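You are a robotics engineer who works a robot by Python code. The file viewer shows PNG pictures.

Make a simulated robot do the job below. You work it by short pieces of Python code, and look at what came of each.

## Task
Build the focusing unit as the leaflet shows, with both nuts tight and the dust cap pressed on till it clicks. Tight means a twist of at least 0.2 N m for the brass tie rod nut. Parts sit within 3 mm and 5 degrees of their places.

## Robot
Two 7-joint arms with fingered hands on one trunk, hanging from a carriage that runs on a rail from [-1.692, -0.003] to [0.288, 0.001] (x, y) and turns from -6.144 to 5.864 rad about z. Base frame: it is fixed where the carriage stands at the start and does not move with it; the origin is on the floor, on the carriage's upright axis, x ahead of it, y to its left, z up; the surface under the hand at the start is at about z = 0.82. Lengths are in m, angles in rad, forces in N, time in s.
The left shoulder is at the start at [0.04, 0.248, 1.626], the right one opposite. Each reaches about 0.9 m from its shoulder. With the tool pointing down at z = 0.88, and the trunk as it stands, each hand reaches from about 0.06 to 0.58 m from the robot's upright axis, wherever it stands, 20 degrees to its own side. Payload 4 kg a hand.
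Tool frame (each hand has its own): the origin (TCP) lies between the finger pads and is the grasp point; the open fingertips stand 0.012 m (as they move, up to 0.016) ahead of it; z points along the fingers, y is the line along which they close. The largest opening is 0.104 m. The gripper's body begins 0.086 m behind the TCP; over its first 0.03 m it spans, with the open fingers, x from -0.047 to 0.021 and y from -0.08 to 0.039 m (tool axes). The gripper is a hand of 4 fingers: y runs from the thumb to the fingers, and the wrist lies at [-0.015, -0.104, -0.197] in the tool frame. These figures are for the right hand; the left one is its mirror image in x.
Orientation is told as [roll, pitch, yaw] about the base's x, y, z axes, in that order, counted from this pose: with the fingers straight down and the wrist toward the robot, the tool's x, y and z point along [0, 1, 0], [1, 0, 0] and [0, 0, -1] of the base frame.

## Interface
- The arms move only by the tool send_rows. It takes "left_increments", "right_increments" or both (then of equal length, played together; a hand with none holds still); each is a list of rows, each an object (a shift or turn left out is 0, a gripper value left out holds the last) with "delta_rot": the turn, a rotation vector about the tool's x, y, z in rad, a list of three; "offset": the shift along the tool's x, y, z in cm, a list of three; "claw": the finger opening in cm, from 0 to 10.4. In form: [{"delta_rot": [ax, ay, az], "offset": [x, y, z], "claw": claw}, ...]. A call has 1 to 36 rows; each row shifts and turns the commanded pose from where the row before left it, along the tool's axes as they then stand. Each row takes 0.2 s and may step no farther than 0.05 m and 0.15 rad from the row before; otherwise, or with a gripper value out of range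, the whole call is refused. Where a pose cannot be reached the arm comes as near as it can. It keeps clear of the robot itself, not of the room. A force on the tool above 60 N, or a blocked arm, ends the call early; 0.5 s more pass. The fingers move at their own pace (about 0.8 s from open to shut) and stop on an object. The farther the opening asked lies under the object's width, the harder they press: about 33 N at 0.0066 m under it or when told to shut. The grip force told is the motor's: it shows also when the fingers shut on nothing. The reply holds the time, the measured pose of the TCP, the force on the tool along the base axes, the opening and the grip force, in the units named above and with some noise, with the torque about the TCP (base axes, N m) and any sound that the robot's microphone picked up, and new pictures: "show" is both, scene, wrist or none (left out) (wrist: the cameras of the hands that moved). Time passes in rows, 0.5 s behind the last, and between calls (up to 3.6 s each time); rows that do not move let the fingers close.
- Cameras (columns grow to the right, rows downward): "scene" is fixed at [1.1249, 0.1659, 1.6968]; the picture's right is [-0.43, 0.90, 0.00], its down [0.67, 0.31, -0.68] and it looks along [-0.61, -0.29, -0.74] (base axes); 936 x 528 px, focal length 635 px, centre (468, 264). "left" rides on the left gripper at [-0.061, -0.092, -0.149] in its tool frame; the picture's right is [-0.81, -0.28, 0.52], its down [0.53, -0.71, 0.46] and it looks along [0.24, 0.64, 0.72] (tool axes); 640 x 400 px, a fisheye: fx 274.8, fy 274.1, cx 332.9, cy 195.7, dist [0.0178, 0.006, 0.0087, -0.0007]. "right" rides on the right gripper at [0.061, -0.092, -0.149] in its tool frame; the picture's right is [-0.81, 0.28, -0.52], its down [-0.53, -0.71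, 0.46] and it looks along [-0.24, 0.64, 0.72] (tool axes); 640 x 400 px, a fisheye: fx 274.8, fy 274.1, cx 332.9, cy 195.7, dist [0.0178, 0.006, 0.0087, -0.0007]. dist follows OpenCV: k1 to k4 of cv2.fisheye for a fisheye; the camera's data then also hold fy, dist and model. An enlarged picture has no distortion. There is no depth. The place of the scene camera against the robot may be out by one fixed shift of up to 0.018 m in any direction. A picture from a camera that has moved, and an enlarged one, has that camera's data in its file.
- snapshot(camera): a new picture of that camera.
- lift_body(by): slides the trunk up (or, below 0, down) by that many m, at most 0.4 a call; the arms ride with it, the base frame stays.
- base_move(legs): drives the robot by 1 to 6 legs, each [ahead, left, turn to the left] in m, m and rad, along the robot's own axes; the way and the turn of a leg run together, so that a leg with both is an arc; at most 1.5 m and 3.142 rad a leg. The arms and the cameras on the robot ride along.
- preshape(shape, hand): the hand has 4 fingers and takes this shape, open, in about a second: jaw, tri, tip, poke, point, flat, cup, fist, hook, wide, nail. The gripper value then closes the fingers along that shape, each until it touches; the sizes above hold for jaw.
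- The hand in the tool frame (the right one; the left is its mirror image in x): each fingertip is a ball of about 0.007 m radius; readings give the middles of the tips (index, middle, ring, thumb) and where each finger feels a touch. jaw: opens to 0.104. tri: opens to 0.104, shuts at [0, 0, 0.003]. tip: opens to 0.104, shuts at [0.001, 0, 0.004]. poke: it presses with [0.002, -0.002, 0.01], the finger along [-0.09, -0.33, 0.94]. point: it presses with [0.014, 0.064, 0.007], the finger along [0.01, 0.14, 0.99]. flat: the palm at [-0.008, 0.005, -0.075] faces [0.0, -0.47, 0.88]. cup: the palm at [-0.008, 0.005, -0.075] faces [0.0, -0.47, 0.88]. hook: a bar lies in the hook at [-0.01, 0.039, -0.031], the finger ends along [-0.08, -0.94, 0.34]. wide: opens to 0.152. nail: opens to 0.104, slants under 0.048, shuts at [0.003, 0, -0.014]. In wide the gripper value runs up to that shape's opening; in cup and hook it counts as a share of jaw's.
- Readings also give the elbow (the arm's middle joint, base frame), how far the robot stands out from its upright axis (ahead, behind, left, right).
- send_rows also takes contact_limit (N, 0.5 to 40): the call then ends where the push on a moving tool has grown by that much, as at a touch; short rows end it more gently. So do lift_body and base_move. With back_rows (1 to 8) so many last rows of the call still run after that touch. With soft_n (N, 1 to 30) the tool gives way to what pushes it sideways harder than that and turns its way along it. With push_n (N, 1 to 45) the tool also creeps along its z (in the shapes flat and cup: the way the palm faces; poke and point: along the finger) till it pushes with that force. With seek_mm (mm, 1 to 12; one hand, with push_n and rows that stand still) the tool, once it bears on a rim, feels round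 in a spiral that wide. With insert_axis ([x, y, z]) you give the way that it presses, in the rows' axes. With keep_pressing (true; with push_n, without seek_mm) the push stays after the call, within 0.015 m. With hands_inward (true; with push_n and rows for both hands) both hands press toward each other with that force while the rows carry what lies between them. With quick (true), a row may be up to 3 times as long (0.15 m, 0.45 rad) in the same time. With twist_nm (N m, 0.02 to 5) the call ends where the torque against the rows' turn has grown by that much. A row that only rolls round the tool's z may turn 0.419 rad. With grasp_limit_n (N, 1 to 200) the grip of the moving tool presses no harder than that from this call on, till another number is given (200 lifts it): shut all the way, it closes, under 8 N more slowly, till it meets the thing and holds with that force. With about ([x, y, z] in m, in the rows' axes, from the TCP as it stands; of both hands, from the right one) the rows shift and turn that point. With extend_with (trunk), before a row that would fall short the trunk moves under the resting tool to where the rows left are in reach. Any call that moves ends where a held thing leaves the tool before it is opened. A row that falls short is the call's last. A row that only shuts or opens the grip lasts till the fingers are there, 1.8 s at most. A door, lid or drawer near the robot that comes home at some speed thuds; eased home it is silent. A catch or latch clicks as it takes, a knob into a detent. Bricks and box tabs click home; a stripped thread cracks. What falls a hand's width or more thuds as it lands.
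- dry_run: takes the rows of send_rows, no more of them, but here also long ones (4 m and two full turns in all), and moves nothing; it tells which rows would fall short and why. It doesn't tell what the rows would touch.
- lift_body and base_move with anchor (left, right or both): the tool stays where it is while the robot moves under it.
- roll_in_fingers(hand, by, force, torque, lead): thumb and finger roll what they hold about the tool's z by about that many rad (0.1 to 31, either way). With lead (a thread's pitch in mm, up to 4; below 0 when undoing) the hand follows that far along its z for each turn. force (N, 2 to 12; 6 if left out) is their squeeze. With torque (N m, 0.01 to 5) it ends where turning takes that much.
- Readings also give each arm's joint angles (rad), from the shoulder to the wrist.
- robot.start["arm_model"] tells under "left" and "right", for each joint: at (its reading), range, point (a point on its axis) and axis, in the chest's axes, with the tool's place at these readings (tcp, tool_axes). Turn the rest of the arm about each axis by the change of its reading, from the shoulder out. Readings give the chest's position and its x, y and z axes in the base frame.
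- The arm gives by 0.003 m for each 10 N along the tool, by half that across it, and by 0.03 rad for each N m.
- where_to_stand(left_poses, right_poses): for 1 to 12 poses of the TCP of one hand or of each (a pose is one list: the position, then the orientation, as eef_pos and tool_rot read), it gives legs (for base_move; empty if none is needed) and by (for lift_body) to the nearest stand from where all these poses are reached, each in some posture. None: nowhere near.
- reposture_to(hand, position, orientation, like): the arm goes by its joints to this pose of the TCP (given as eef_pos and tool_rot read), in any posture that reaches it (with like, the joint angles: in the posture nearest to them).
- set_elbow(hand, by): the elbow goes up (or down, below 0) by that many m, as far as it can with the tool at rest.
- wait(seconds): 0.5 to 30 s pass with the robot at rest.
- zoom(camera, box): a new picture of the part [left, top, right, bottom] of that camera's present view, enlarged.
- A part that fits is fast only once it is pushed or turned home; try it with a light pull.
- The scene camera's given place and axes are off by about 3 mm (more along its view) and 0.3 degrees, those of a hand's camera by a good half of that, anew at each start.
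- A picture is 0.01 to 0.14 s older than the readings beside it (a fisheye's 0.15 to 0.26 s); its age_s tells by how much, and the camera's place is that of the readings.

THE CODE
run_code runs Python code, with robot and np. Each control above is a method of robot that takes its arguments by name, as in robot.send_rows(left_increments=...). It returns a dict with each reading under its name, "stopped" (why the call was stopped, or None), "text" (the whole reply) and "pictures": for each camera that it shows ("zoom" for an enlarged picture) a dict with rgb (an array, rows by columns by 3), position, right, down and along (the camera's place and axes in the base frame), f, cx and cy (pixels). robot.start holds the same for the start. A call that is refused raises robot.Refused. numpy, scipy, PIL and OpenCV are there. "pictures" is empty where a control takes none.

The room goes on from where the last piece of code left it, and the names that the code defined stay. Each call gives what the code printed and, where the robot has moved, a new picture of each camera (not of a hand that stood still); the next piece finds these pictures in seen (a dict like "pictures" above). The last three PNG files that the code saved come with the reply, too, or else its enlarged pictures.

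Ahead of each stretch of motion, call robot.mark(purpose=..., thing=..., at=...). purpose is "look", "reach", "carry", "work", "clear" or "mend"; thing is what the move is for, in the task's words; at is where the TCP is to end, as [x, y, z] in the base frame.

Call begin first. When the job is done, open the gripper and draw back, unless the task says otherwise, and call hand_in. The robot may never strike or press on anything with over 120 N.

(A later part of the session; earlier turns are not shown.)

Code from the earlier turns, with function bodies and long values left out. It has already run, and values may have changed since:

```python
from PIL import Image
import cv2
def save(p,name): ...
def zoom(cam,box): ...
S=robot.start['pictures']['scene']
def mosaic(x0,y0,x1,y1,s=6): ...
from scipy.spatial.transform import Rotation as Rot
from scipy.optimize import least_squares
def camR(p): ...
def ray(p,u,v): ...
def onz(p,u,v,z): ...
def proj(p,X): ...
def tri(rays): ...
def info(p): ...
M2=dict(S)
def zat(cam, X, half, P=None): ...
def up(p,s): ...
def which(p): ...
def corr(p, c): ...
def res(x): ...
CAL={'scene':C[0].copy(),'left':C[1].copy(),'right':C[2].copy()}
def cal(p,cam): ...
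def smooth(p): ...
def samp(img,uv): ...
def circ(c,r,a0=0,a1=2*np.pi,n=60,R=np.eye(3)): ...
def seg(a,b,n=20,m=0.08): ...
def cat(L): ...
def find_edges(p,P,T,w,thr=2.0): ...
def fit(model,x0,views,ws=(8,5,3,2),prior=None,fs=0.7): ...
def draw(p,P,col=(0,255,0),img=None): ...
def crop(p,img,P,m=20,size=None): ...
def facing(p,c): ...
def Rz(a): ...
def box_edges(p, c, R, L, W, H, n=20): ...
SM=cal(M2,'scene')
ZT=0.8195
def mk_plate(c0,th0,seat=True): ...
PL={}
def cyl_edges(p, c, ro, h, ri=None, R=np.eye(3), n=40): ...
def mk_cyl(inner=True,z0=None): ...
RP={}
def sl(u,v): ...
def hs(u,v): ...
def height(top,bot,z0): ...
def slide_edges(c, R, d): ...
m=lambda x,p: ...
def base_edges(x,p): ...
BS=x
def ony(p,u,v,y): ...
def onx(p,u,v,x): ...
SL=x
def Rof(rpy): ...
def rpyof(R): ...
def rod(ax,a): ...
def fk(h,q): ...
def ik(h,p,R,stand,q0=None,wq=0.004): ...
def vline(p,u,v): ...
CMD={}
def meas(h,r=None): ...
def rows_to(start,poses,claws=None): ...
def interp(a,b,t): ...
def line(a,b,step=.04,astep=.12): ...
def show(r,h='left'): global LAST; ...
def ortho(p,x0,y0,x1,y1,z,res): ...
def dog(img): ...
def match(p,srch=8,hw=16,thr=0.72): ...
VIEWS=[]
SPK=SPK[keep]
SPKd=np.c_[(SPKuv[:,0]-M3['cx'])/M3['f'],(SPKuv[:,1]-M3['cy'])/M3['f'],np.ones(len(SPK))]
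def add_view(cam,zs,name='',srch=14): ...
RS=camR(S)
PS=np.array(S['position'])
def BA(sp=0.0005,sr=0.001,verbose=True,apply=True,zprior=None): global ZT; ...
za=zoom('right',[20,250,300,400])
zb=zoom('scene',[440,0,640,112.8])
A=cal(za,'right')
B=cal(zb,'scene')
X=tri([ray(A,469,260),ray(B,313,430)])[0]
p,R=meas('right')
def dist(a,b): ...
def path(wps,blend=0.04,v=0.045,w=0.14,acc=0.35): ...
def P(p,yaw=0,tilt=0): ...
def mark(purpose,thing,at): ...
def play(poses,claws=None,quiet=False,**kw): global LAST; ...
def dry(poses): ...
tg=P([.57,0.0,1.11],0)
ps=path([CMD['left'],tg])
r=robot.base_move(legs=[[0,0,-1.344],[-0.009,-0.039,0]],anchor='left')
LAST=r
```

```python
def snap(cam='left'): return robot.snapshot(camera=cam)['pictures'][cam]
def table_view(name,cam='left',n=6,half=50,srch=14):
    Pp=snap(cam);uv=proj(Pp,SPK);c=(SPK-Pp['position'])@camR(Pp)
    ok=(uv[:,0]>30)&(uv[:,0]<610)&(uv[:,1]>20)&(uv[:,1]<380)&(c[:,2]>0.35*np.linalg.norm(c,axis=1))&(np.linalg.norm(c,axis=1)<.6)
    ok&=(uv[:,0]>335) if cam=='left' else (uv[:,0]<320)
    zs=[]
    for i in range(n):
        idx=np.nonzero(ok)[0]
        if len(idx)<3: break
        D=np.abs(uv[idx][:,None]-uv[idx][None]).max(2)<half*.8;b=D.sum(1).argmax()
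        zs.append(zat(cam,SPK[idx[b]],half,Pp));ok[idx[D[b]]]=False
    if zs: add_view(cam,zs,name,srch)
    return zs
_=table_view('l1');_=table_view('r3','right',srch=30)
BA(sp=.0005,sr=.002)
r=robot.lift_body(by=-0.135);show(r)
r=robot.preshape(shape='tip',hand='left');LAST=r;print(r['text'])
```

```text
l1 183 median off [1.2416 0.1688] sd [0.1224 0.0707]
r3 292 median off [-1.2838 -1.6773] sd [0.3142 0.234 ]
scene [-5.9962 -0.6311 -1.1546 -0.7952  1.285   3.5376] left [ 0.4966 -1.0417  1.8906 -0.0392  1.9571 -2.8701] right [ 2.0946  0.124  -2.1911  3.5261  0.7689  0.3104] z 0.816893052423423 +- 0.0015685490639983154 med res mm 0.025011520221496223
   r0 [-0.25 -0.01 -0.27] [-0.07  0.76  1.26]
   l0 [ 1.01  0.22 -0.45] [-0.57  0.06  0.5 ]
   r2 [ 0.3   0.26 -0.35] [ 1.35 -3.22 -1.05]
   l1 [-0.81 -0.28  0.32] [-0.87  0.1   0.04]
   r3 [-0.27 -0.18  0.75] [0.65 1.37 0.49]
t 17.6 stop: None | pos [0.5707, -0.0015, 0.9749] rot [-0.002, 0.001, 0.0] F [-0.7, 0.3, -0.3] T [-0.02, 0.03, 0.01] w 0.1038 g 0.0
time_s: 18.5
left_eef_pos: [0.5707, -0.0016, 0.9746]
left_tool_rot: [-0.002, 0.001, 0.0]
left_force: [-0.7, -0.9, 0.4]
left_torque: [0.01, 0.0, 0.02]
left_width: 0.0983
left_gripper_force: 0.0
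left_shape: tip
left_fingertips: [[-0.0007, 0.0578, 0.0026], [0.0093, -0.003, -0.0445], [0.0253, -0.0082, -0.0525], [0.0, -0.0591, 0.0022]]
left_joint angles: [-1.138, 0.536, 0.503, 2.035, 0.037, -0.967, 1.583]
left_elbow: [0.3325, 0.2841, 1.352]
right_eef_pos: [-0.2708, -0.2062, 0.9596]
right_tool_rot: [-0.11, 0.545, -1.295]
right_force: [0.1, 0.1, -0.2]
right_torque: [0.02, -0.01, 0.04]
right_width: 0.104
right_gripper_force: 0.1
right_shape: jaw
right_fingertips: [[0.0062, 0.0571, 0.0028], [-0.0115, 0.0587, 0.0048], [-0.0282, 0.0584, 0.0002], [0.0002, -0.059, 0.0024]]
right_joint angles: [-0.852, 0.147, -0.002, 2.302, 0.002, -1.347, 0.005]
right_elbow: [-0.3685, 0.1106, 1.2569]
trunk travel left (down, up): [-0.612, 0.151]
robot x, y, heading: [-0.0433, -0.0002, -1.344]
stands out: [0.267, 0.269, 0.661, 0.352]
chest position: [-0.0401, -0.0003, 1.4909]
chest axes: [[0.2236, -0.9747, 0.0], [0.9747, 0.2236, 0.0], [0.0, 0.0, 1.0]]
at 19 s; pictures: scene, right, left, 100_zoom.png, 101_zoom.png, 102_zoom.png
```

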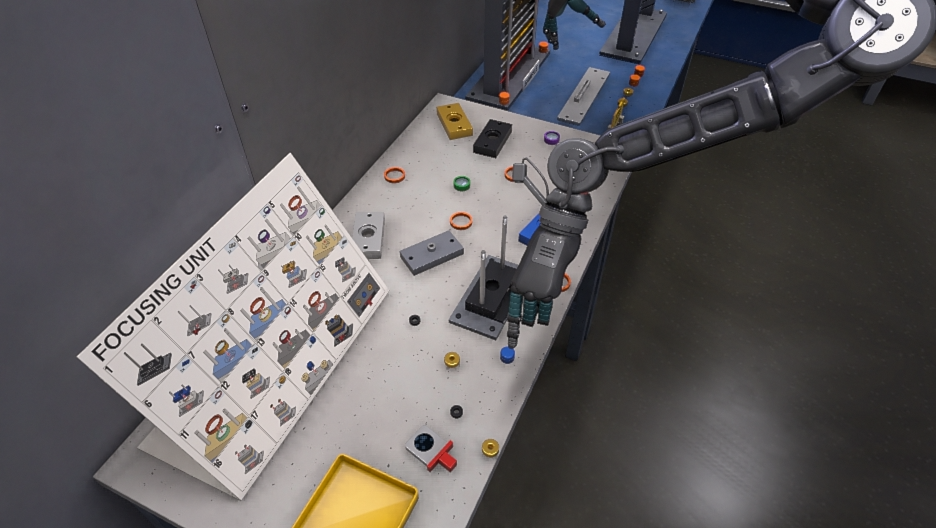

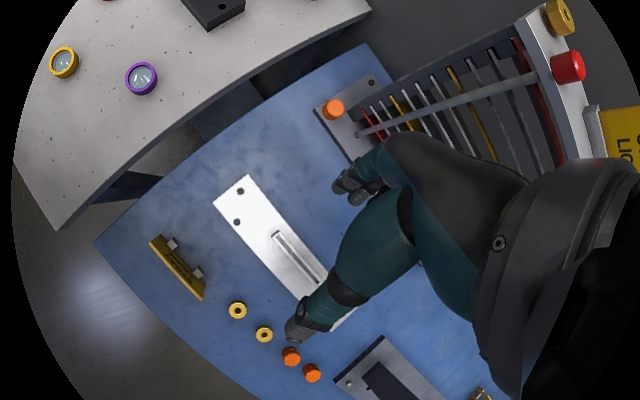

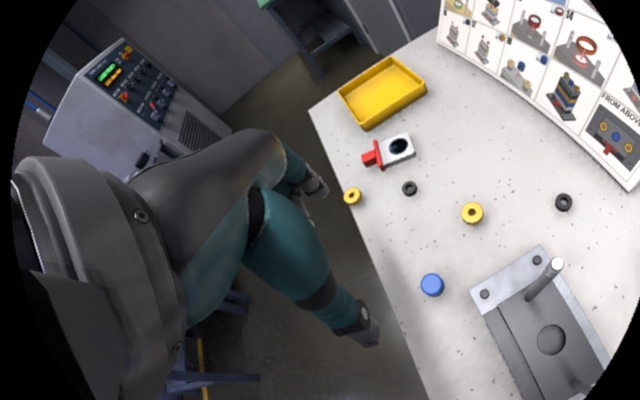

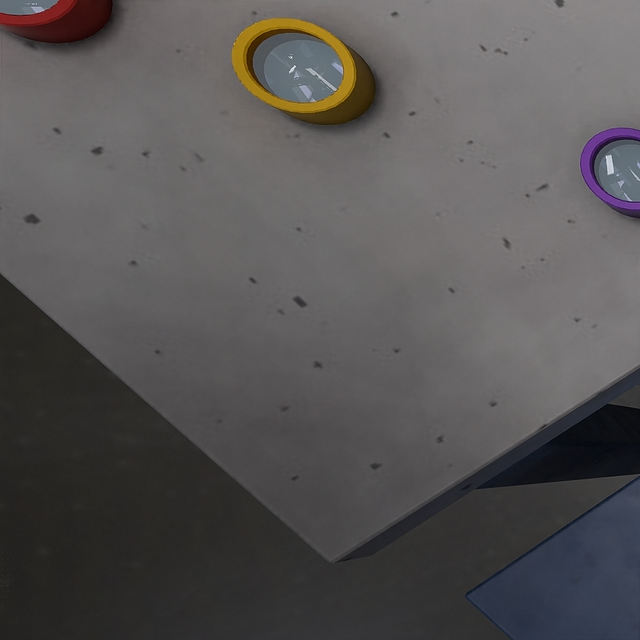

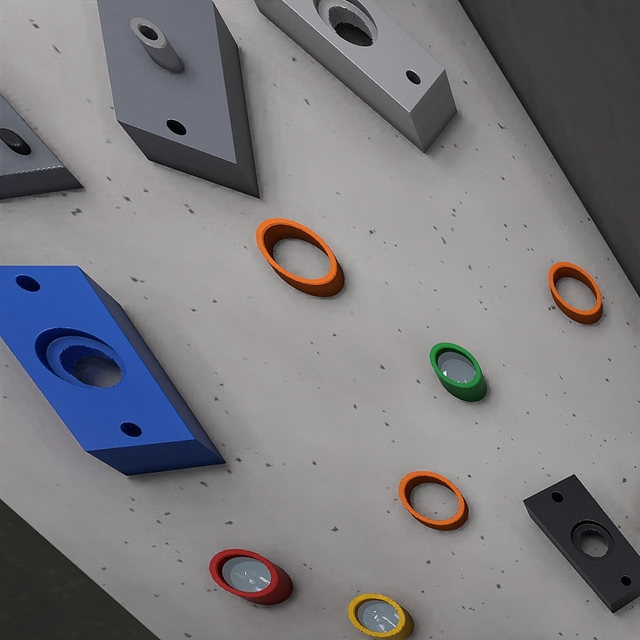

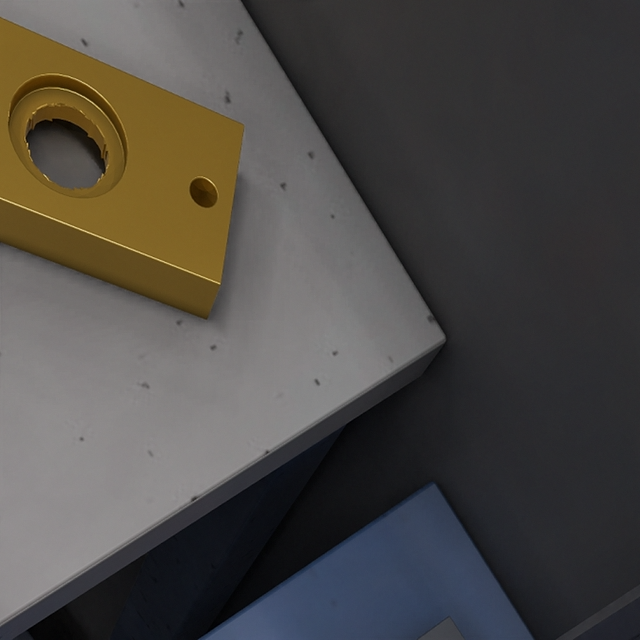

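```python
_=table_view('l2')
BA(sp=.0007,sr=.0015)
Sc=cal(S,'scene')
z=zoom('scene',[400,140,780,354.4]);Z=cal(z,'scene');p,R=meas('left')
pts=np.array([p+R@t for t in LAST['left_fingertips']+[[0,0,0],[-.061,-.092,-.149],[.015,-.104,-.197]]])
im=draw(Z,pts,(255,0,0))
z2=zat('scene',p+[.03,0,.02],44);Z2=cal(z2,'scene')
Image.fromarray(np.hstack([im[:,200:600],draw(Z2,pts,(255,0,0))[:,200:736]])).save('a.png')
```

```text
l2 108 median off [-1.6862 -1.5442] sd [0.4306 0.2793]
scene [-5.5777 -1.8115  1.2547 -0.7906  1.5394  3.8254] left [ 0.3282 -0.603   1.5968  0.4644  2.4296 -3.2756] right [ 1.3902  0.1622 -2.4575  3.551   0.8567  0.6213] z 0.817947970487485 +- 0.001502210934765251 med res mm 0.02444936971536527
   r0 [-0.61  0.03 -0.23] [-0.19  0.89  1.13]
   l0 [ 0.71  0.06 -0.67] [0.09 0.36 0.28]
   r2 [ 0.53  0.23 -0.31] [ 1.26 -2.95 -1.15]
   l1 [-1.4  -0.51  0.26] [-0.13  0.35 -0.16]
   r3 [-0.23 -0.2   0.8 ] [0.82 1.42 0.38]
   l2 [0.98 0.41 0.18] [-0.95 -0.68  0.14]
at 19 s; pictures: a.png
```

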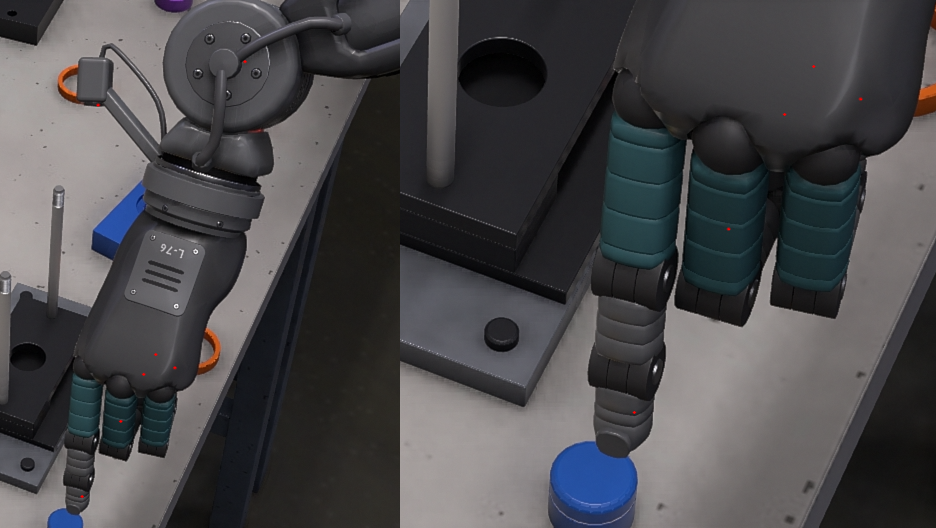

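```python
def blank(): Image.fromarray(np.zeros((8,8,3),np.uint8)).save('a.png')
PIX={}
for n,x in PL.items(): PIX[n]=proj(SM,[x[0],x[1],0.8195+x[5]])[0]
for n,x in RP.items(): PIX[n]=proj(SM,[x[0],x[1],0.8195+x[3]])[0]
PIX['slide']=proj(SM,[SL[0],SL[1],0.8195])[0];PIX['base']=proj(SM,BS[:3])[0]
slide_m=lambda x,p:cat(slide_edges(np.array([x[0],x[1],ZT]),Rz(x[2]),x[3:]))
def refit(verbose=True):
    global SM,SL,BS
    SM=cal(M2,'scene')
    for n,x in PL.items():
        c=onz(SM,*PIX[n],ZT+x[5]);x=x.copy();x[:2]=c[:2]
        PL[n],e,f=fit(mk_plate(c,x[2],n!='cover'),x,[SM],ws=(4,3,2),prior=[1]*9)
        if verbose: print(n,PL[n][:2],np.degrees(PL[n][2]).round(2),(PL[n][3:]*1000).round(2),round(e,2))
    for n,x in RP.items():
        c=onz(SM,*PIX[n],ZT+x[3]);x=x.copy();x[:2]=c[:2]
        RP[n],e,f=fit(mk_cyl(x[4]>0.001),x,[SM],ws=(3,2),prior=[.01,.01,.002,.002,.002])
    x=SL.copy();x[:2]=onz(SM,*PIX['slide'],ZT)[:2];SL,e,f=fit(slide_m,x,[SM],ws=(4,3,2),prior=[1]*12)
    if verbose: print('slide',SL[:2],np.degrees(SL[2]))
    x=BS.copy();x[:3]=onz(SM,*PIX['base'],ZT+.0323);BS,e,f=fit(base_edges,x,[SM],ws=(4,3,2),prior=[1,1,1e-5,1,1,1])
    if verbose: print('base',BS,e)
refit()
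CMD['left']=meas('left')
g=np.r_[SL[:2],0]+Rz(SL[2])@[0,.017,ZT+.0135]
ys=np.degrees(SL[2]);print(g)
ps=path([CMD['left'],P(g+[0,0,.09],ys,-10),P(g+[0,0,.035],ys,-10)],blend=.05);ps+=[ps[-1]]
print(len(ps),dry(ps))
mark('reach','filter slide',g)
r=play(ps,claws=[3.4]*len(ps));print(r['left_fingertips'])
blank()
```

```text
grey [ 0.4165 -0.3869] 26.35 [108.04  55.65  21.67  43.99   4.51  18.52] 0.18
blue [ 0.2522 -0.0825] -11.6 [107.97  55.7   21.37  44.02   4.52  18.52] 0.06
yellow [ 0.0055 -0.401 ] 43.13 [108.37  55.71  21.36  43.99   4.46  18.41] 0.11
black [ 0.0289 -0.2925] 3.18 [108.23  55.79  21.2   44.     4.45  18.48] 0.09
cover [ 0.4043 -0.2546] -33.81 [107.99  56.03  17.48  44.03   4.45  17.  ] 0.08
slide [ 0.7624 -0.0586] -14.455527040018536
base [ 0.4489 -0.1108  0.8502 -0.0014  0.0131  0.004 ] 0.1599053853625157
[ 0.7667 -0.0421  0.8314]
9 ['every row is in reach']
t 20.7 stop: None | pos [0.7667, -0.0414, 0.8657] rot [-0.175, 0.005, -0.251] F [-0.5, -1.0, -0.1] T [0.02, 0.01, 0.02] w 0.0335 g 0.0
   meas-cmd mm [ 0.   0.7 -0.7] mrad [1. 5. 1.] q [-0.49  0.96 -0.05  0.89  1.04 -0.13  0.78]
    ["left joints allow a turn about the tool's z of: [0.0, -1.571]"]
[[0.0002, 0.0242, 0.0042], [0.009, -0.004, -0.0469], [0.0254, -0.007, -0.055], [-0.0005, -0.0251, 0.0028]]
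at 21 s; pictures: scene, left, a.png
```

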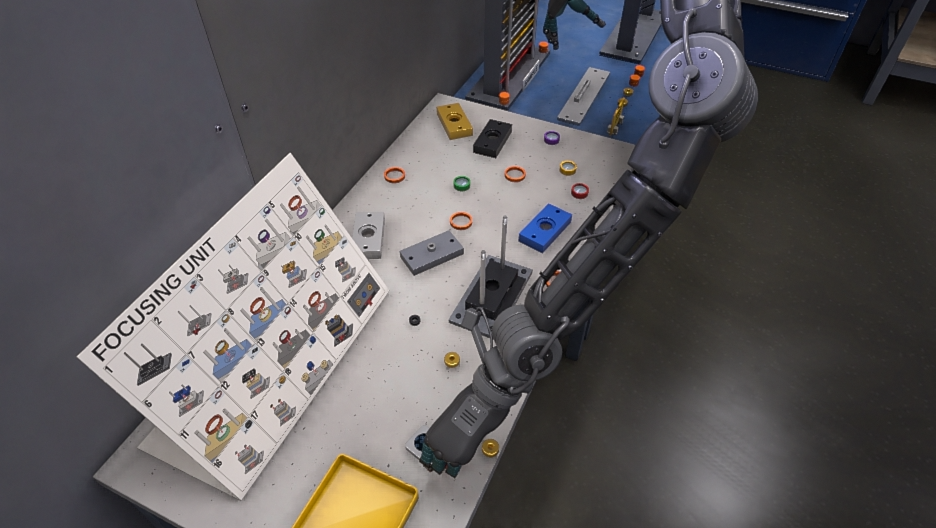

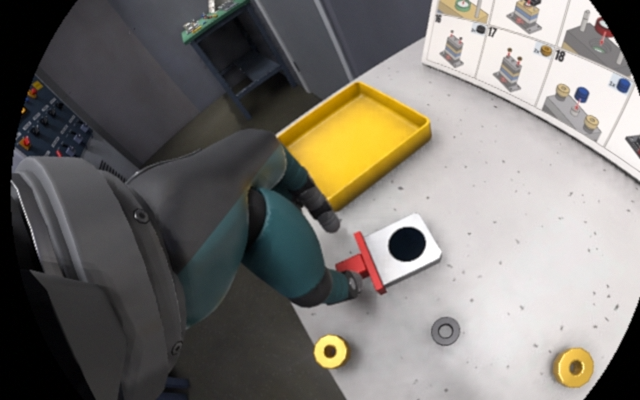

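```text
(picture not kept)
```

```python
zl=zoom('scene',[480,115,636,203]);ZL=cal(zl,'scene')
for n,(u,v) in dict(ylens=(568,166.5),red=(580,189.5),purple=(552,136)).items():
    c=onz(cal(S,'scene'),u,v,ZT+.013)
    x,e,f=fit(mk_cyl(),[c[0],c[1],.018,.013,.014],[ZL],ws=(8,5,3,2),prior=[.01,.01,.002,.002,.002]);RP[n]=x;print(n,x,e,f)
_=table_view('l3',half=60)
BA(sp=.0007,sr=.0015,apply=False)
p,R=meas('left');z=zat('left',p+R@[0,0,.01],75);Z=cal(z,'left')
im=draw(Z,slide_m(SL,Z)[0]);im=draw(Z,[p+R@t for t in LAST['left_fingertips']]+[p],(255,0,0),im)
z2=zat('scene',p,44);Z2=cal(z2,'scene');im2=draw(Z2,[p+R@t for t in LAST['left_fingertips']]+[p],(255,0,0))
Image.fromarray(np.hstack([im,cv2.resize(im2[:,204:732],(640,640))])).save('a.png')
print(R.T@(z['position']-p))
```

```text
ylens [ 0.0535 -0.1041  0.0178  0.013   0.014 ] 0.10103451090962354 1.0
red [ 0.1146 -0.0569  0.0179  0.0129  0.014 ] 0.08271577765128557 1.0
purple [-0.0342 -0.1731  0.018   0.0129  0.014 ] 0.09562147702143142 0.9882352941176471
l3 83 median off [ 0.2288 -2.0662] sd [0.1907 0.1365]
scene [-5.5543 -2.4616  2.0679 -0.7929  1.7027  4.0007] left [ 0.2614 -0.3901  1.2388  0.3489  2.8027 -3.2773] right [ 1.2592  0.1867 -2.7577  3.4583  0.8884  0.812 ] z 0.8185820596070306 +- 0.0011920218442042958 med res mm 0.02377167486210252
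   r0 [-0.67  0.05 -0.21] [-0.26  0.89  1.09]
   l0 [ 0.76 -0.04 -0.69] [0.3  0.07 0.15]
   r2 [ 0.55  0.2  -0.31] [ 1.28 -2.95 -1.18]
   l1 [-1.43 -0.64  0.3 ] [ 0.08  0.07 -0.3 ]
   r3 [-0.19 -0.19  0.8 ] [0.84 1.39 0.35]
   l2 [0.94 0.28 0.34] [-0.74 -0.96  0.  ]
   l3 [ 0.03  0.36 -0.19] [-0.42  1.11  0.21]
[-0.0627 -0.091  -0.1502]
at 21 s; pictures: a.png
```

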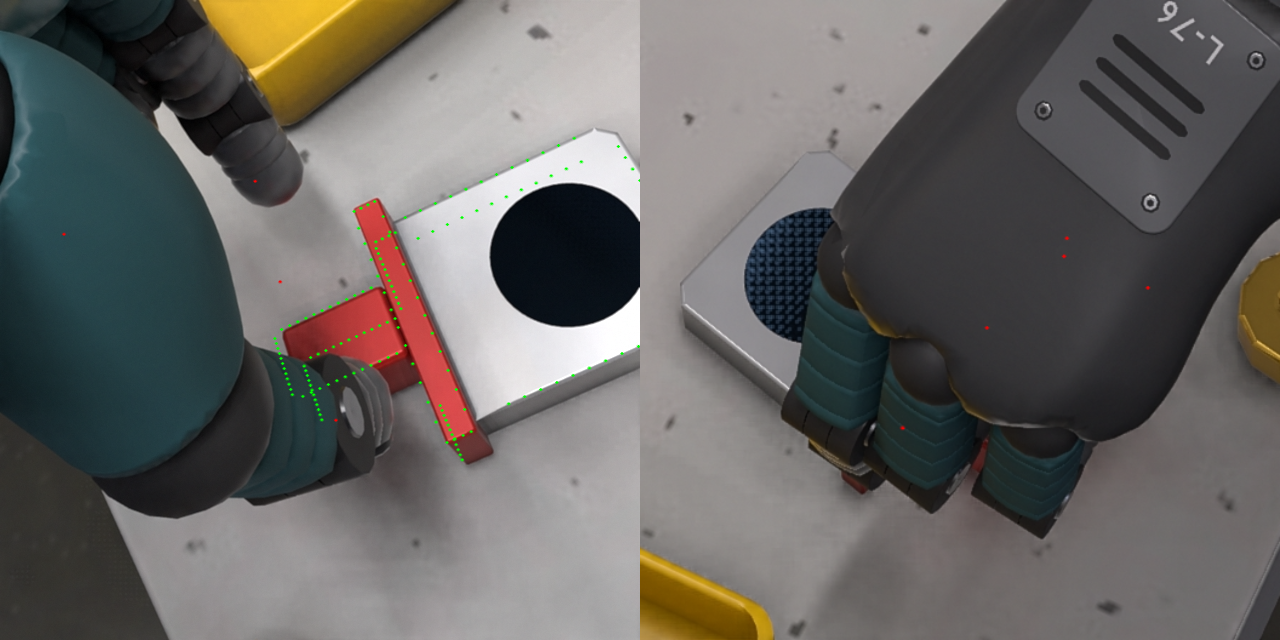

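```python
g=np.r_[SL[:2],0]+Rz(SL[2])@[0,.0185,ZT+.0140]
mark('reach','filter slide',g)
ps=path([CMD['left'],P(g,ys,-10)],v=.015)
r=play(ps)
r=play([CMD['left']],claws=[0],grasp_limit_n=25);print(r['left_fingertips'])
p,R=meas('left');z=zat('left',p+R@[-.02,0,.01],75);Z=cal(z,'left')
im=draw(Z,slide_m(SL,Z)[0]);im=draw(Z,[p+R@t for t in LAST['left_fingertips']]+[p],(255,0,0),im)
Image.fromarray(im).save('a.png')
```

```text
t 21.9 stop: None | pos [0.7663, -0.0414, 0.8315] rot [-0.176, 0.005, -0.25] F [0.1, -0.2, 0.1] T [0.01, -0.03, -0.02] w 0.0335 g 0.0
   meas-cmd mm [-0.7 -0.8 -0.4] mrad [-0.  5.  2.] q [-0.13  1.05 -0.83  0.65  1.21  0.1   1.06]
    ["left joints allow a turn about the tool's z of: [0.175, 0.0]"]
t 23.8 stop: None | pos [0.7682, -0.0408, 0.8317] rot [-0.175, 0.006, -0.25] F [-1.3, 0.0, 0.7] T [-0.02, -0.02, 0.01] w 0.0098 g 11.5
   meas-cmd mm [ 1.2 -0.2 -0.2] mrad [1. 6. 2.] q [-0.12  1.04 -0.84  0.64  1.21  0.1   1.06]
    ["left joints allow a turn about the tool's z of: [0.175, 0.0]"]
[[-0.0007, 0.0119, 0.0034], [0.0096, -0.0028, -0.0529], [0.0245, -0.0071, -0.061], [-0.0015, -0.0137, 0.0021]]
at 24 s; pictures: scene, left, a.png
```

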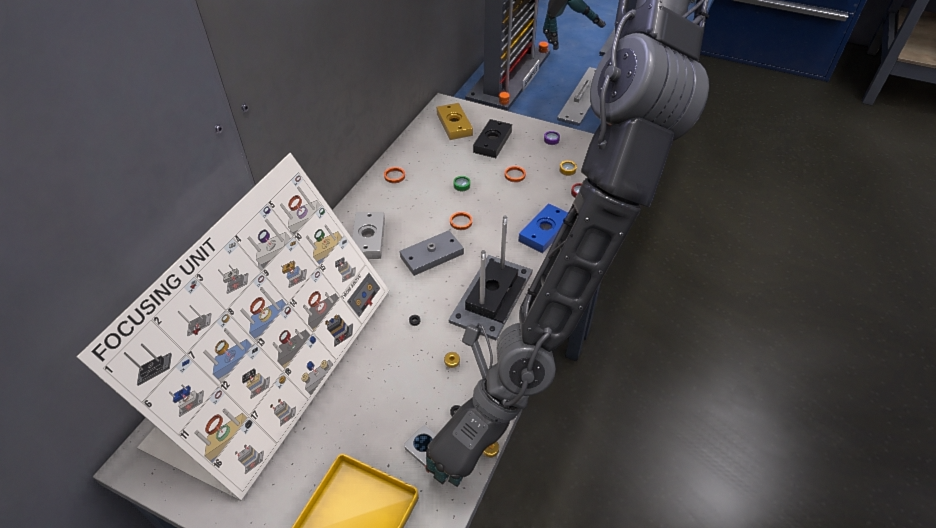

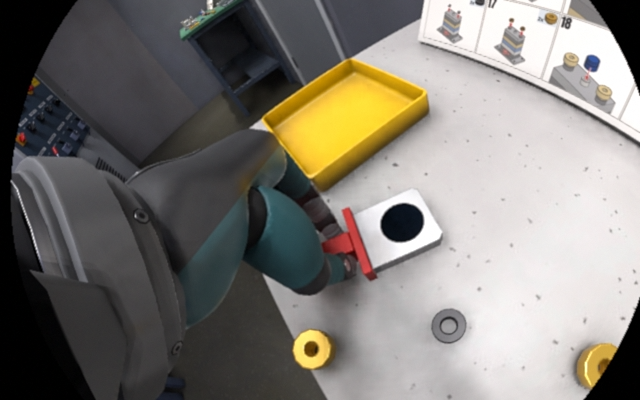

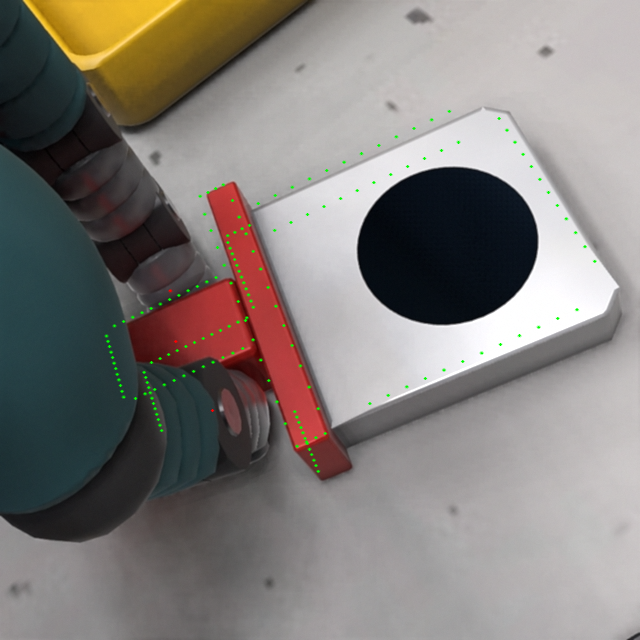

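```python
o=PS+RS@CAL['scene'][:3];dd=SPKd@(RS@Rot.from_rotvec(CAL['scene'][3:]).as_matrix()).T
SPKX=o+dd*((ZT-o[2])/dd[:,2])[:,None]
BC=np.array([BS[0],BS[1],0]);ZH=BS[2];BYAW=np.degrees(BS[3])
pre=np.array([BC[0],BC[1]+.028+.054+.0185,ZH-.018+.014+.004])
c=CMD['left']
ps=path([c,(c[0]+[0,0,.05],c[1]),P(pre+[0.0,.005,.045],2,-10),P(pre,2,-10)],blend=.035,v=.04);ps+=[ps[-1]]
print(len(ps),dry(ps))
mark('carry','filter slide',pre)
r=play(ps);print(r['left_fingertips'])
blank()
```

```text
13 ['every row is in reach']
t 27.4 stop: None | pos [0.449, -0.0107, 0.8489] rot [-0.178, 0.0, 0.03] F [-0.2, 0.1, 0.2] T [-0.02, 0.0, 0.0] w 0.0096 g 24.8
   meas-cmd mm [ 0.1 -0.4 -1.3] mrad [-3. -0. -5.] q [-0.88 -0.04  0.39  1.8  -0.46 -0.58  1.55]
    ["left joints allow a turn about the tool's z of: [5.585, -0.524]"]
[[-0.0007, 0.0119, 0.0034], [0.0077, -0.0014, -0.0582], [0.0248, -0.0039, -0.0659], [-0.0001, -0.0118, 0.0026]]
at 27 s; pictures: scene, left, a.png
```

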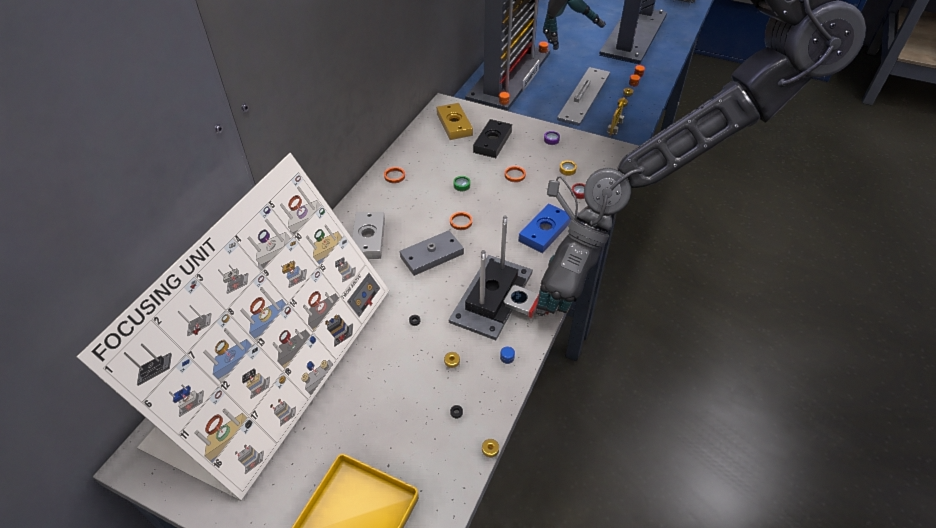

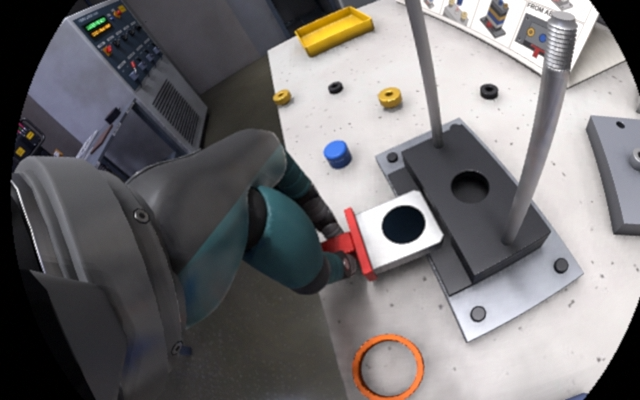

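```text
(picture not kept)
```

```python
def loc_view(V,c0=None):
    c0=CAL['left'] if c0 is None else c0
    def f(c):
        R=V['R']@Rot.from_rotvec(c[3:]).as_matrix();p=V['pos']+V['R']@c[:3]
        X=SPKX[V['k']]-p;X/=np.linalg.norm(X,axis=1)[:,None]
        return np.r_[((X@R-V['d'])/0.0003).ravel(),(c-c0)/np.r_[[.003]*3,[.008]*3]]
    s=least_squares(f,c0,loss='cauchy',x_scale=1e-3)
    V['c']=s.x;V['sd']=np.sqrt(np.diag(np.linalg.inv(s.jac.T@s.jac)));V['res']=np.median(np.abs(s.fun))
    return s.x
LOC=None
def locate(name,n=7,half=50,quiet=False):
    global LOC
    nv=len(VIEWS);zs=table_view(name,n=n,half=half)
    if len(VIEWS)==nv: LOC=CAL['left'].copy();return zs
    V=VIEWS[-1];LOC=loc_view(V);V['tcp']=meas('left');V['cmd']=CMD['left']
    if not quiet: print('  cam shift world mm',(V['R']@LOC[:3]*1000).round(2),'turn mrad',(V['R']@LOC[3:]*1000).round(1),'sd',(V['sd']*1000).round(2),'res',round(V['res'],2))
    return zs
def wl(z): q=corr(z,LOC);q['cam']='left';return q
def zs_(X,half=44): return cal(zat('scene',X,half,S),'scene')
def zw(X,half=60): return wl(zat('left',X,half))
for V in VIEWS:
    if V['cam']=='left': c=loc_view(V);print(V['name'],(V['R']@c[:3]*1000).round(2),(V['R']@c[3:]*1000).round(1),(V['sd']*1000).round(2),V['res'])
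_=locate('l4')
def slide_edges2(x,p):
    c=x[:3];R=Rot.from_euler('xyz',x[3:6]).as_matrix();bw,bl,bh,fw,ft,fh=SL[3:9]
    def s(a,b,n=14): return seg(c+R@np.array(a),c+R@np.array(b),n)
    sx=1 if p['position'][0]>c[0] else -1
    out=[s([bw/2,-bl+.003,bh],[bw/2,-.004,bh]),s([-bw/2,-bl+.003,bh],[-bw/2,-.004,bh]),s([-bw/2+.003,-bl,bh],[bw/2-.003,-bl,bh]),s([sx*bw/2,-bl+.003,0],[sx*bw/2,0,0]),s([-fw/2,0,fh],[fw/2,0,fh]),
      circ(c+R@[0,-DISC[0],bh],DISC[1],n=40,R=R)]
    if p['cam']=='left': out+=[s([-fw/2,ft,fh],[fw/2,ft,fh]),s([fw/2,0,fh],[fw/2,ft,fh],4),s([-fw/2,0,fh],[-fw/2,ft,fh],4),s([-fw/2,0,0],[-fw/2,ft,0],4)]
    return cat(out)
c=np.r_[SL[:2],ZT]
DISC,e,f=fit(lambda x,p:circ(c+Rz(SL[2])@[0,-x[0],SL[5]],x[1]),[.028,.014],[SM],ws=(12,8,4,2));print(DISC,e,f)
p,R=meas('left');x0=np.r_[p+[0,-.0185,-.014],0,0,0]
Zw=zw(p+[0,-.045,0],80);Zs=zs_(p+[0,-.05,0])
x,e,f=fit(slide_edges2,x0,[Zw,Zs],ws=(14,10,6,4,2),prior=[.003]*3+[.05]*3);print(x[:3],np.degrees(x[3:]),e,f);XS=x
ims=[]
for Z in (Zw,Zs):
    im=draw(Z,slide_edges2(x,Z)[0]);ims.append(draw(Z,base_edges(BS,Z)[0],(255,255,0),im))
Image.fromarray(np.hstack([ims[0],cv2.resize(ims[1][:,204:732],(640,640))])).save('a.png')
```

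```text
l0 [ 2.12 -0.15 -1.71] [-3.9  0.5  1.3] [0.17 0.18 0.1  0.22 0.33 0.29] 0.12704204019516516
l1 [-0.08 -0.77 -0.81] [-4.   0.4  0.9] [0.2  0.17 0.12 0.27 0.44 0.25] 0.1255116267647368
l2 [ 2.34  0.23 -0.89] [-5.  -0.6  1.2] [0.12 0.1  0.07 0.22 0.35 0.19] 0.1089995911048025
l3 [ 1.53 -0.02 -1.48] [-4.4  2.8  1.3] [0.07 0.09 0.06 0.27 0.34 0.28] 0.15803117167312308
l4 62 median off [-4.8087 -1.4508] sd [0.464  0.5927]
  cam shift world mm [ 3.78 -0.03 -0.59] turn mrad [-4.9  0.3  1.1] sd [0.11 0.1  0.06 0.32 0.34 0.23] res 0.15
[0.0291 0.0149] 0.4623178466772328 1.0
[ 0.4509 -0.0301  0.8345] [ 0.7875  1.401  -1.8143] 0.2518694007861902 0.9681528662420382
at 27 s; pictures: a.png
```

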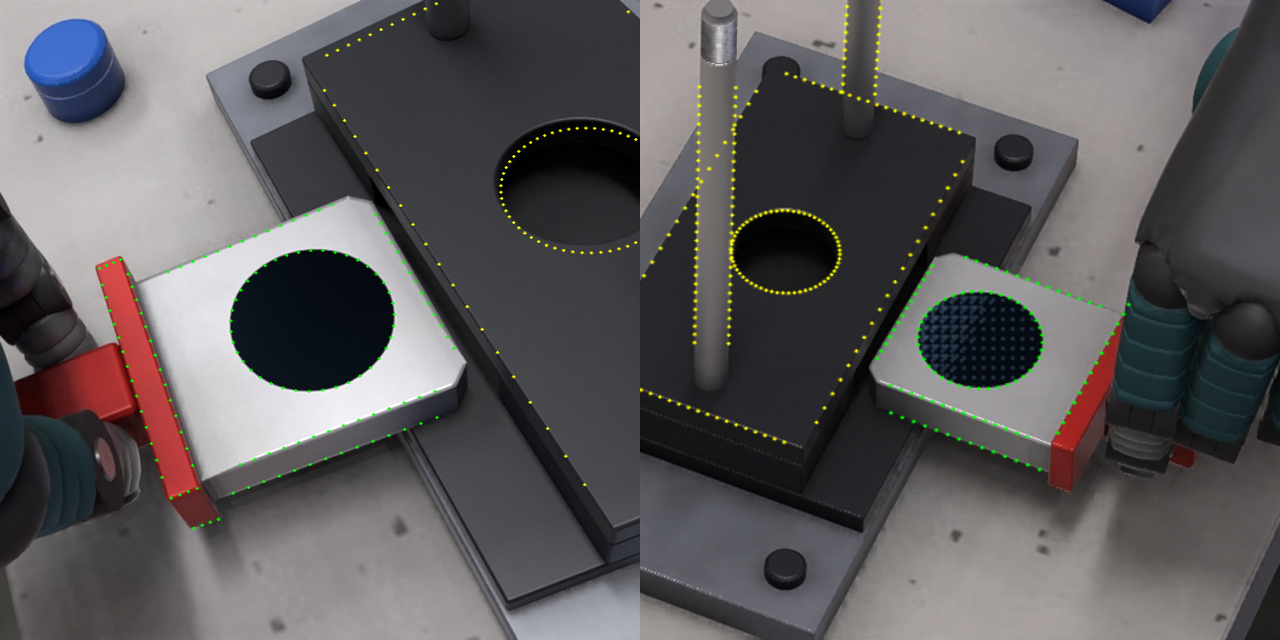

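```python
Zw2=zw([BC[0],BC[1]+.01,.85],100);Zw3=zw([BC[0]-.02,BC[1]+.035,.84],50);Zw4=zw([BC[0]-.044,BC[1],.965],45)
def base2(x,p):
    c=np.array([x[0],x[1],x[2]]);R=Rz(x[3]);L,W=x[6],x[7]
    out,cs=box_edges(p,c,R,L,W,0);out.append(circ(c,x[4]))
    for s in (1,-1):
        b=c+R@[s*.044,0,0];d=p['position']-b;n=np.cross(d,[0,0,1]);n/=np.linalg.norm(n)
        for k in (1,-1): out.append(seg(b+k*n*x[5]+[0,0,.005],b+k*n*x[5]+[0,0,.11],30))
    return cat(out)
x,e,f=fit(base2,np.r_[BS[0]+.001,BS[1],BS[2]+.0012,BS[3:],.108,.056],[SM,Zw2,Zw,Zw4],ws=(8,6,4,3,2));print(x,e,f);B2=x
def ledge(x,p):
    c=np.array([B2[0],B2[1],x[0]]);R=Rz(B2[3])
    s=lambda a,b,n=14:seg(c+R@np.array(a),c+R@np.array(b),n)
    return cat([s([-.054,.03,0],[-.054,x[1],0]),s([-.054,x[1],0],[-.03,x[1],0]),s([.054,x[1],0],[.03,x[1],0]),s([.054,.03,0],[.054,x[1],0])])
xl,e,f=fit(ledge,[B2[2]-.018,.044],[SM,Zw2,Zw3,Zw],ws=(8,6,4,3,2));print(xl,e,f)
im=draw(Zw3,base2(B2,Zw3)[0]);im=draw(Zw3,ledge(xl,Zw3)[0],img=(255*(im/255.)**.6).astype(np.uint8))
slot=cat([seg([B2[0]+s*.0225,B2[1]+.028,xl[0]],[B2[0]+s*.0225,B2[1]+.028,xl[0]+.0112],6,0) for s in (1,-1)]+[seg([B2[0]-.0225,B2[1]+.028,xl[0]+.0112],[B2[0]+.0225,B2[1]+.028,xl[0]+.0112],20,0)])[0]
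im=draw(Zw3,slot,(255,0,0),im)
rt=circ([B2[0]-.044,B2[1],B2[2]+.1268],.003)[0]
Image.fromarray(np.hstack([im,draw(Zw4,np.vstack([rt,base2(B2,Zw4)[0]]))])).save('a.png')
```

```text
[ 0.45   -0.1104  0.8517  0.0002  0.0132  0.004   0.1078  0.0555] 0.17722731668782687 0.981859410430839
[0.8336 0.044 ] 0.27371235427600094 1.0
at 27 s; pictures: a.png
```

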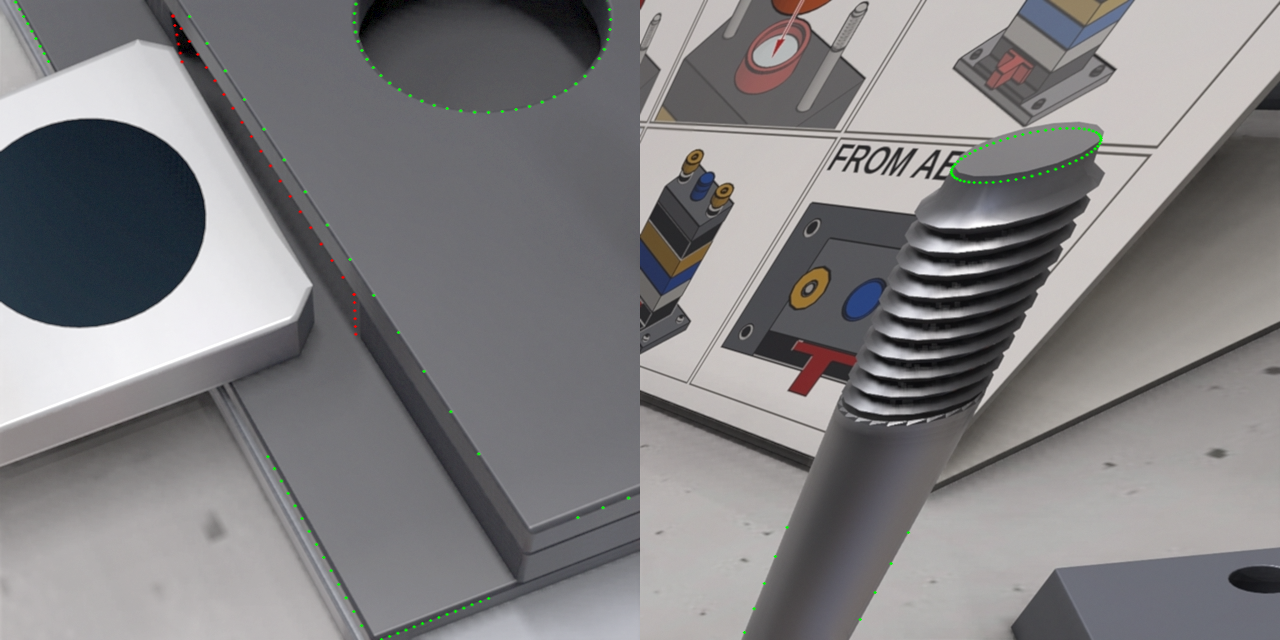

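```python
BC=np.array([B2[0],B2[1],0]);ZH=B2[2];ZLED=xl[0]
def carry_pose(obj_p,obj_R,tp,tR=np.eye(3),base=None,off=np.zeros(3)):
    # commanded pose that brings a held thing from (obj_p,obj_R) to (tp,tR); off = world minus robot frame
    p,R=base or CMD['left'];D=tR@obj_R.T
    return np.array(tp)+D@(p+off-obj_p)-off,D@R
oR=Rot.from_euler('xyz',XS[3:6]).as_matrix();off=np.array([.002,0,0])
a=carry_pose(XS[:3],oR,[BC[0],XS[1]-.001,ZLED+.0004],off=off)
b=(a[0]+[0,(BC[1]+.0278-.0015)-(XS[1]-.001),0],a[1])
print(a[0],np.degrees(rpyof(a[1])),b[0])
ps=[a]+line(a,b,step=.005)
print(dry(ps))
mark('work','filter slide into its slot',b[0])
r=play(ps,contact_limit=8)
p,R=meas('left');Zs=zs_(BC+[0,.02,.85]);Zw=cal(zat('left',p+[0,-.03,0],80),'left')
Image.fromarray(np.hstack([Zw['rgb'],cv2.resize(Zs['rgb'][:,204:732],(640,640))])).save('a.png')
```

```text
[ 0.4471 -0.0111  0.8495] [-10.8791  -1.3454   3.8342] [ 0.4471 -0.0641  0.8495]
['every row is in reach']
t 30.3 stop: None | pos [0.4484, -0.0625, 0.849] rot [-0.184, -0.024, 0.066] F [1.4, 2.9, -1.4] T [-0.03, 0.02, 0.0] w 0.0115 g 19.8
   meas-cmd mm [ 1.3  1.6 -0.5] mrad [ 6. -0. -1.] q [-0.83  0.24  0.13  1.79 -0.56 -0.84  1.94]
    ["left joints allow a turn about the tool's z of: [5.585, -4.014]"]
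at 30 s; pictures: scene, left, a.png
```

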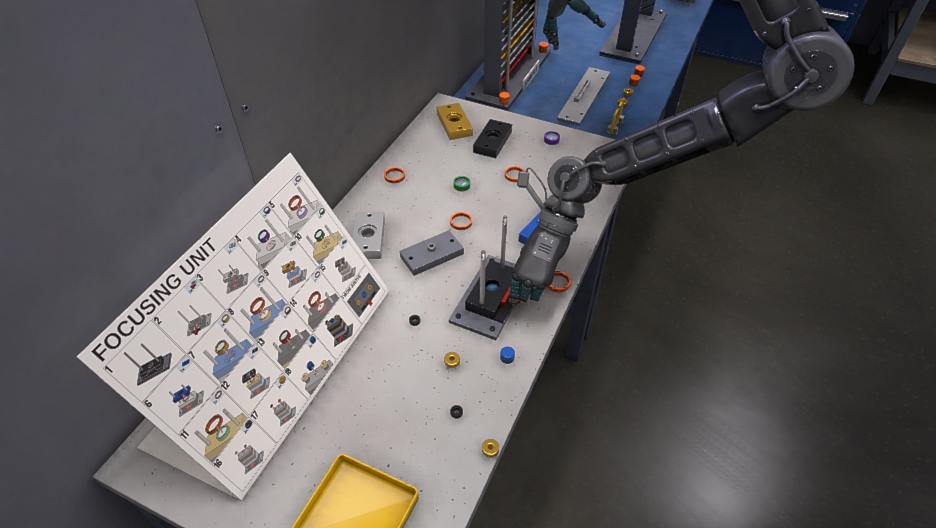

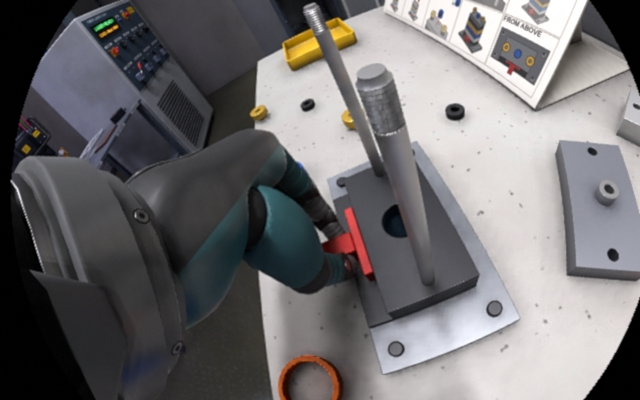

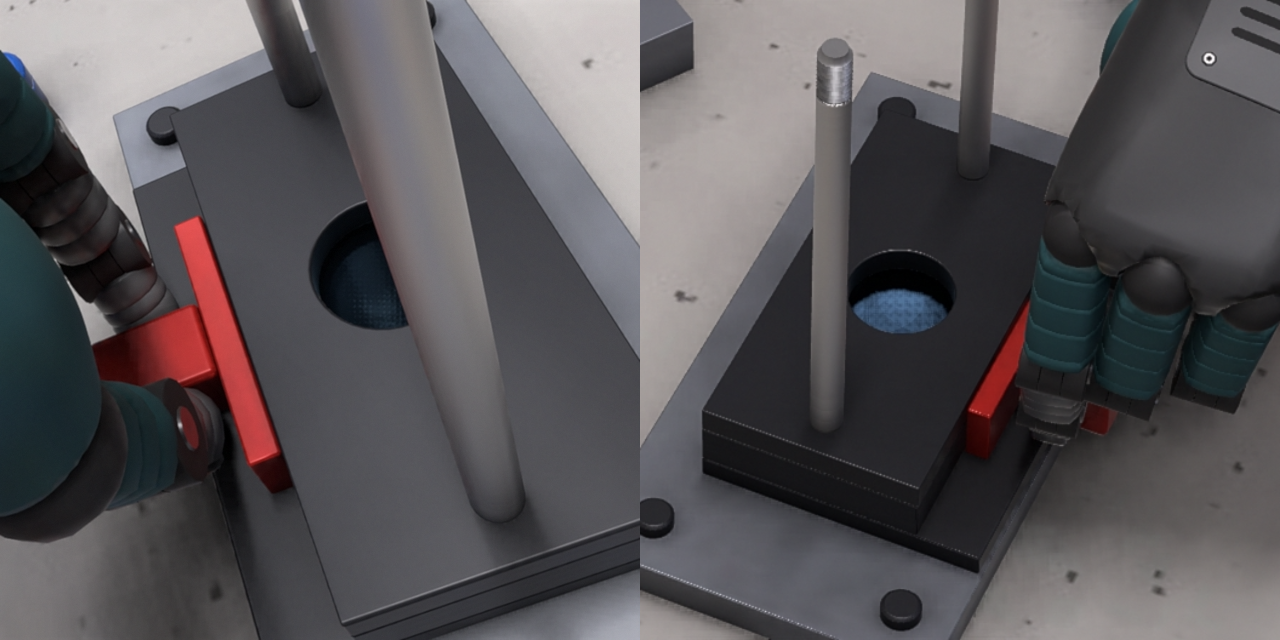

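```python
_=locate('l5')
Zw=zw(p+[0,-.015,0],50)
def flange(x,p):
    c=np.array([x[0],x[1],ZLED+x[3]]);R=Rz(x[2]);bw,bl,bh,fw,ft,fh=SL[3:9]
    s=lambda a,b,n=14:seg(c+R@np.array(a),c+R@np.array(b),n)
    if p['cam']=='left': return cat([s([-fw/2,0,fh],[fw/2,0,fh]),s([-fw/2,ft,fh],[fw/2,ft,fh]),s([fw/2,0,fh],[fw/2,ft,fh],4),s([-fw/2,0,fh],[-fw/2,ft,fh],4),s([-fw/2,0,0],[-fw/2,ft,0],4)])
    return cat([s([-.01,0,fh],[fw/2,0,fh]),s([0,ft,fh],[fw/2,ft,fh]),s([fw/2,0,0],[fw/2,ft,0],4),s([fw/2,0,fh],[fw/2,ft,fh],4)])
x,e,f=fit(flange,[BC[0],BC[1]+.028,0,0],[Zw,Zs],ws=(8,5,3,2));print(x,'gap mm',(x[1]-BC[1]-.0278)*1000,e,f)
blank()
```

```text
l5 81 median off [-4.2646 -1.2355] sd [0.5874 0.2313]
  cam shift world mm [ 3.64  0.5  -1.79] turn mrad [-7.3 -0.8 -0.4] sd [0.09 0.07 0.06 0.17 0.29 0.24] res 0.18
[ 0.4503 -0.0821  0.0145  0.0007] gap mm 0.46903844309543336 0.17314557390839957 0.9459459459459459
at 30 s; pictures: a.png
```

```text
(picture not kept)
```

```python
c=CMD['left']
r=play([(c[0]+[0,-.001,0],c[1]),(c[0]+[0,-.002,0],c[1])],contact_limit=6)
c=CMD['left']=(np.array([c[0][0],meas('left')[0][1]-.0005,c[0][2]]),c[1]) if r['stopped'] else CMD['left']
def plate_grasp(n,dx=.0105,dz=.0138):
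    x=PL[n];th=np.degrees(x[2]);return P(np.r_[x[:2],ZT+dz]-Rz(x[2])@[dx,0,0]-OFF,th-90)
OFF=np.array([.002,0,0])
G=plate_grasp('grey');print(G[0])
mark('clear','filter slide',c[0]+[0,.012,.15])
r=play([(c[0]+[0,.002,0],c[1])],claws=[3.2]);c=CMD['left']
hov=(G[0]+[0,0,.05],G[1])
ps=path([c,(c[0]+[0,.008,.05],c[1]),P([.435,-.06,1.025],-10,-4),P([.415,-.30,1.025],-55),hov],blend=[.03,.05,.08]);ps+=[ps[-1]]
print(len(ps),dry(ps))
mark('reach','light grey lens plate',G[0])
r=play(ps)
r=robot.preshape(shape='jaw',hand='left');show(r);print(r['left_fingertips'])
_=locate('l6')
```

```text
t 31.0 stop: None | pos [0.4471, -0.0636, 0.8482] rot [-0.183, -0.024, 0.066] F [0.8, 4.0, -0.3] T [-0.01, 0.03, -0.02] w 0.0102 g 25.0
   meas-cmd mm [ 0.   2.5 -1.3] mrad [ 7. -0. -1.] q [-0.83  0.24  0.13  1.79 -0.56 -0.84  1.94]
    ["left joints allow a turn about the tool's z of: [5.585, -4.014]"]
[ 0.4051 -0.3916  0.8317]
t 31.6 stop: None | pos [0.4473, -0.0652, 0.8483] rot [-0.186, -0.023, 0.065] F [0.0, 0.4, 0.2] T [0.0, -0.07, -0.02] w 0.0144 g 0.1
   meas-cmd mm [ 0.2 -1.1 -1.2] mrad [ 4.  1. -2.] q [-0.83  0.24  0.13  1.79 -0.56 -0.84  1.94]
    ["left joints allow a turn about the tool's z of: [5.585, -4.014]"]
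16 ['every row is in reach']
t 35.4 stop: None | pos [0.4046, -0.3918, 0.882] rot [0.001, 0.003, -1.106] F [0.4, 0.2, 0.5] T [-0.04, -0.01, -0.01] w 0.0319 g 0.1
   meas-cmd mm [-0.5 -0.2  0.3] mrad [3. 0. 5.] q [-0.03  0.58 -0.4   1.49  0.08 -0.74  0.8 ]
    ["left joints allow a turn about the tool's z of: [0.698, -2.618]"]
t 36.3 stop: None | pos [0.4044, -0.3917, 0.882] rot [0.001, 0.003, -1.106] F [-0.2, -0.5, -0.1] T [0.02, 0.01, 0.02] w 0.1003 g 0.1
[[-0.0028, 0.0577, 0.0032], [0.0108, 0.0557, 0.0038], [0.0276, 0.0524, 0.0002], [-0.0004, -0.0591, 0.0017]]
l6 50 median off [-2.0317 -2.5812] sd [0.0808 0.0884]
  cam shift world mm [ 1.25 -1.23 -1.4 ] turn mrad [-2.   3.6 -0.6] sd [0.13 0.15 0.12 0.54 0.7  0.47] res 0.27
at 36 s; pictures: scene, left, 182_zoom.png, 183_zoom.png, 184_zoom.png
```

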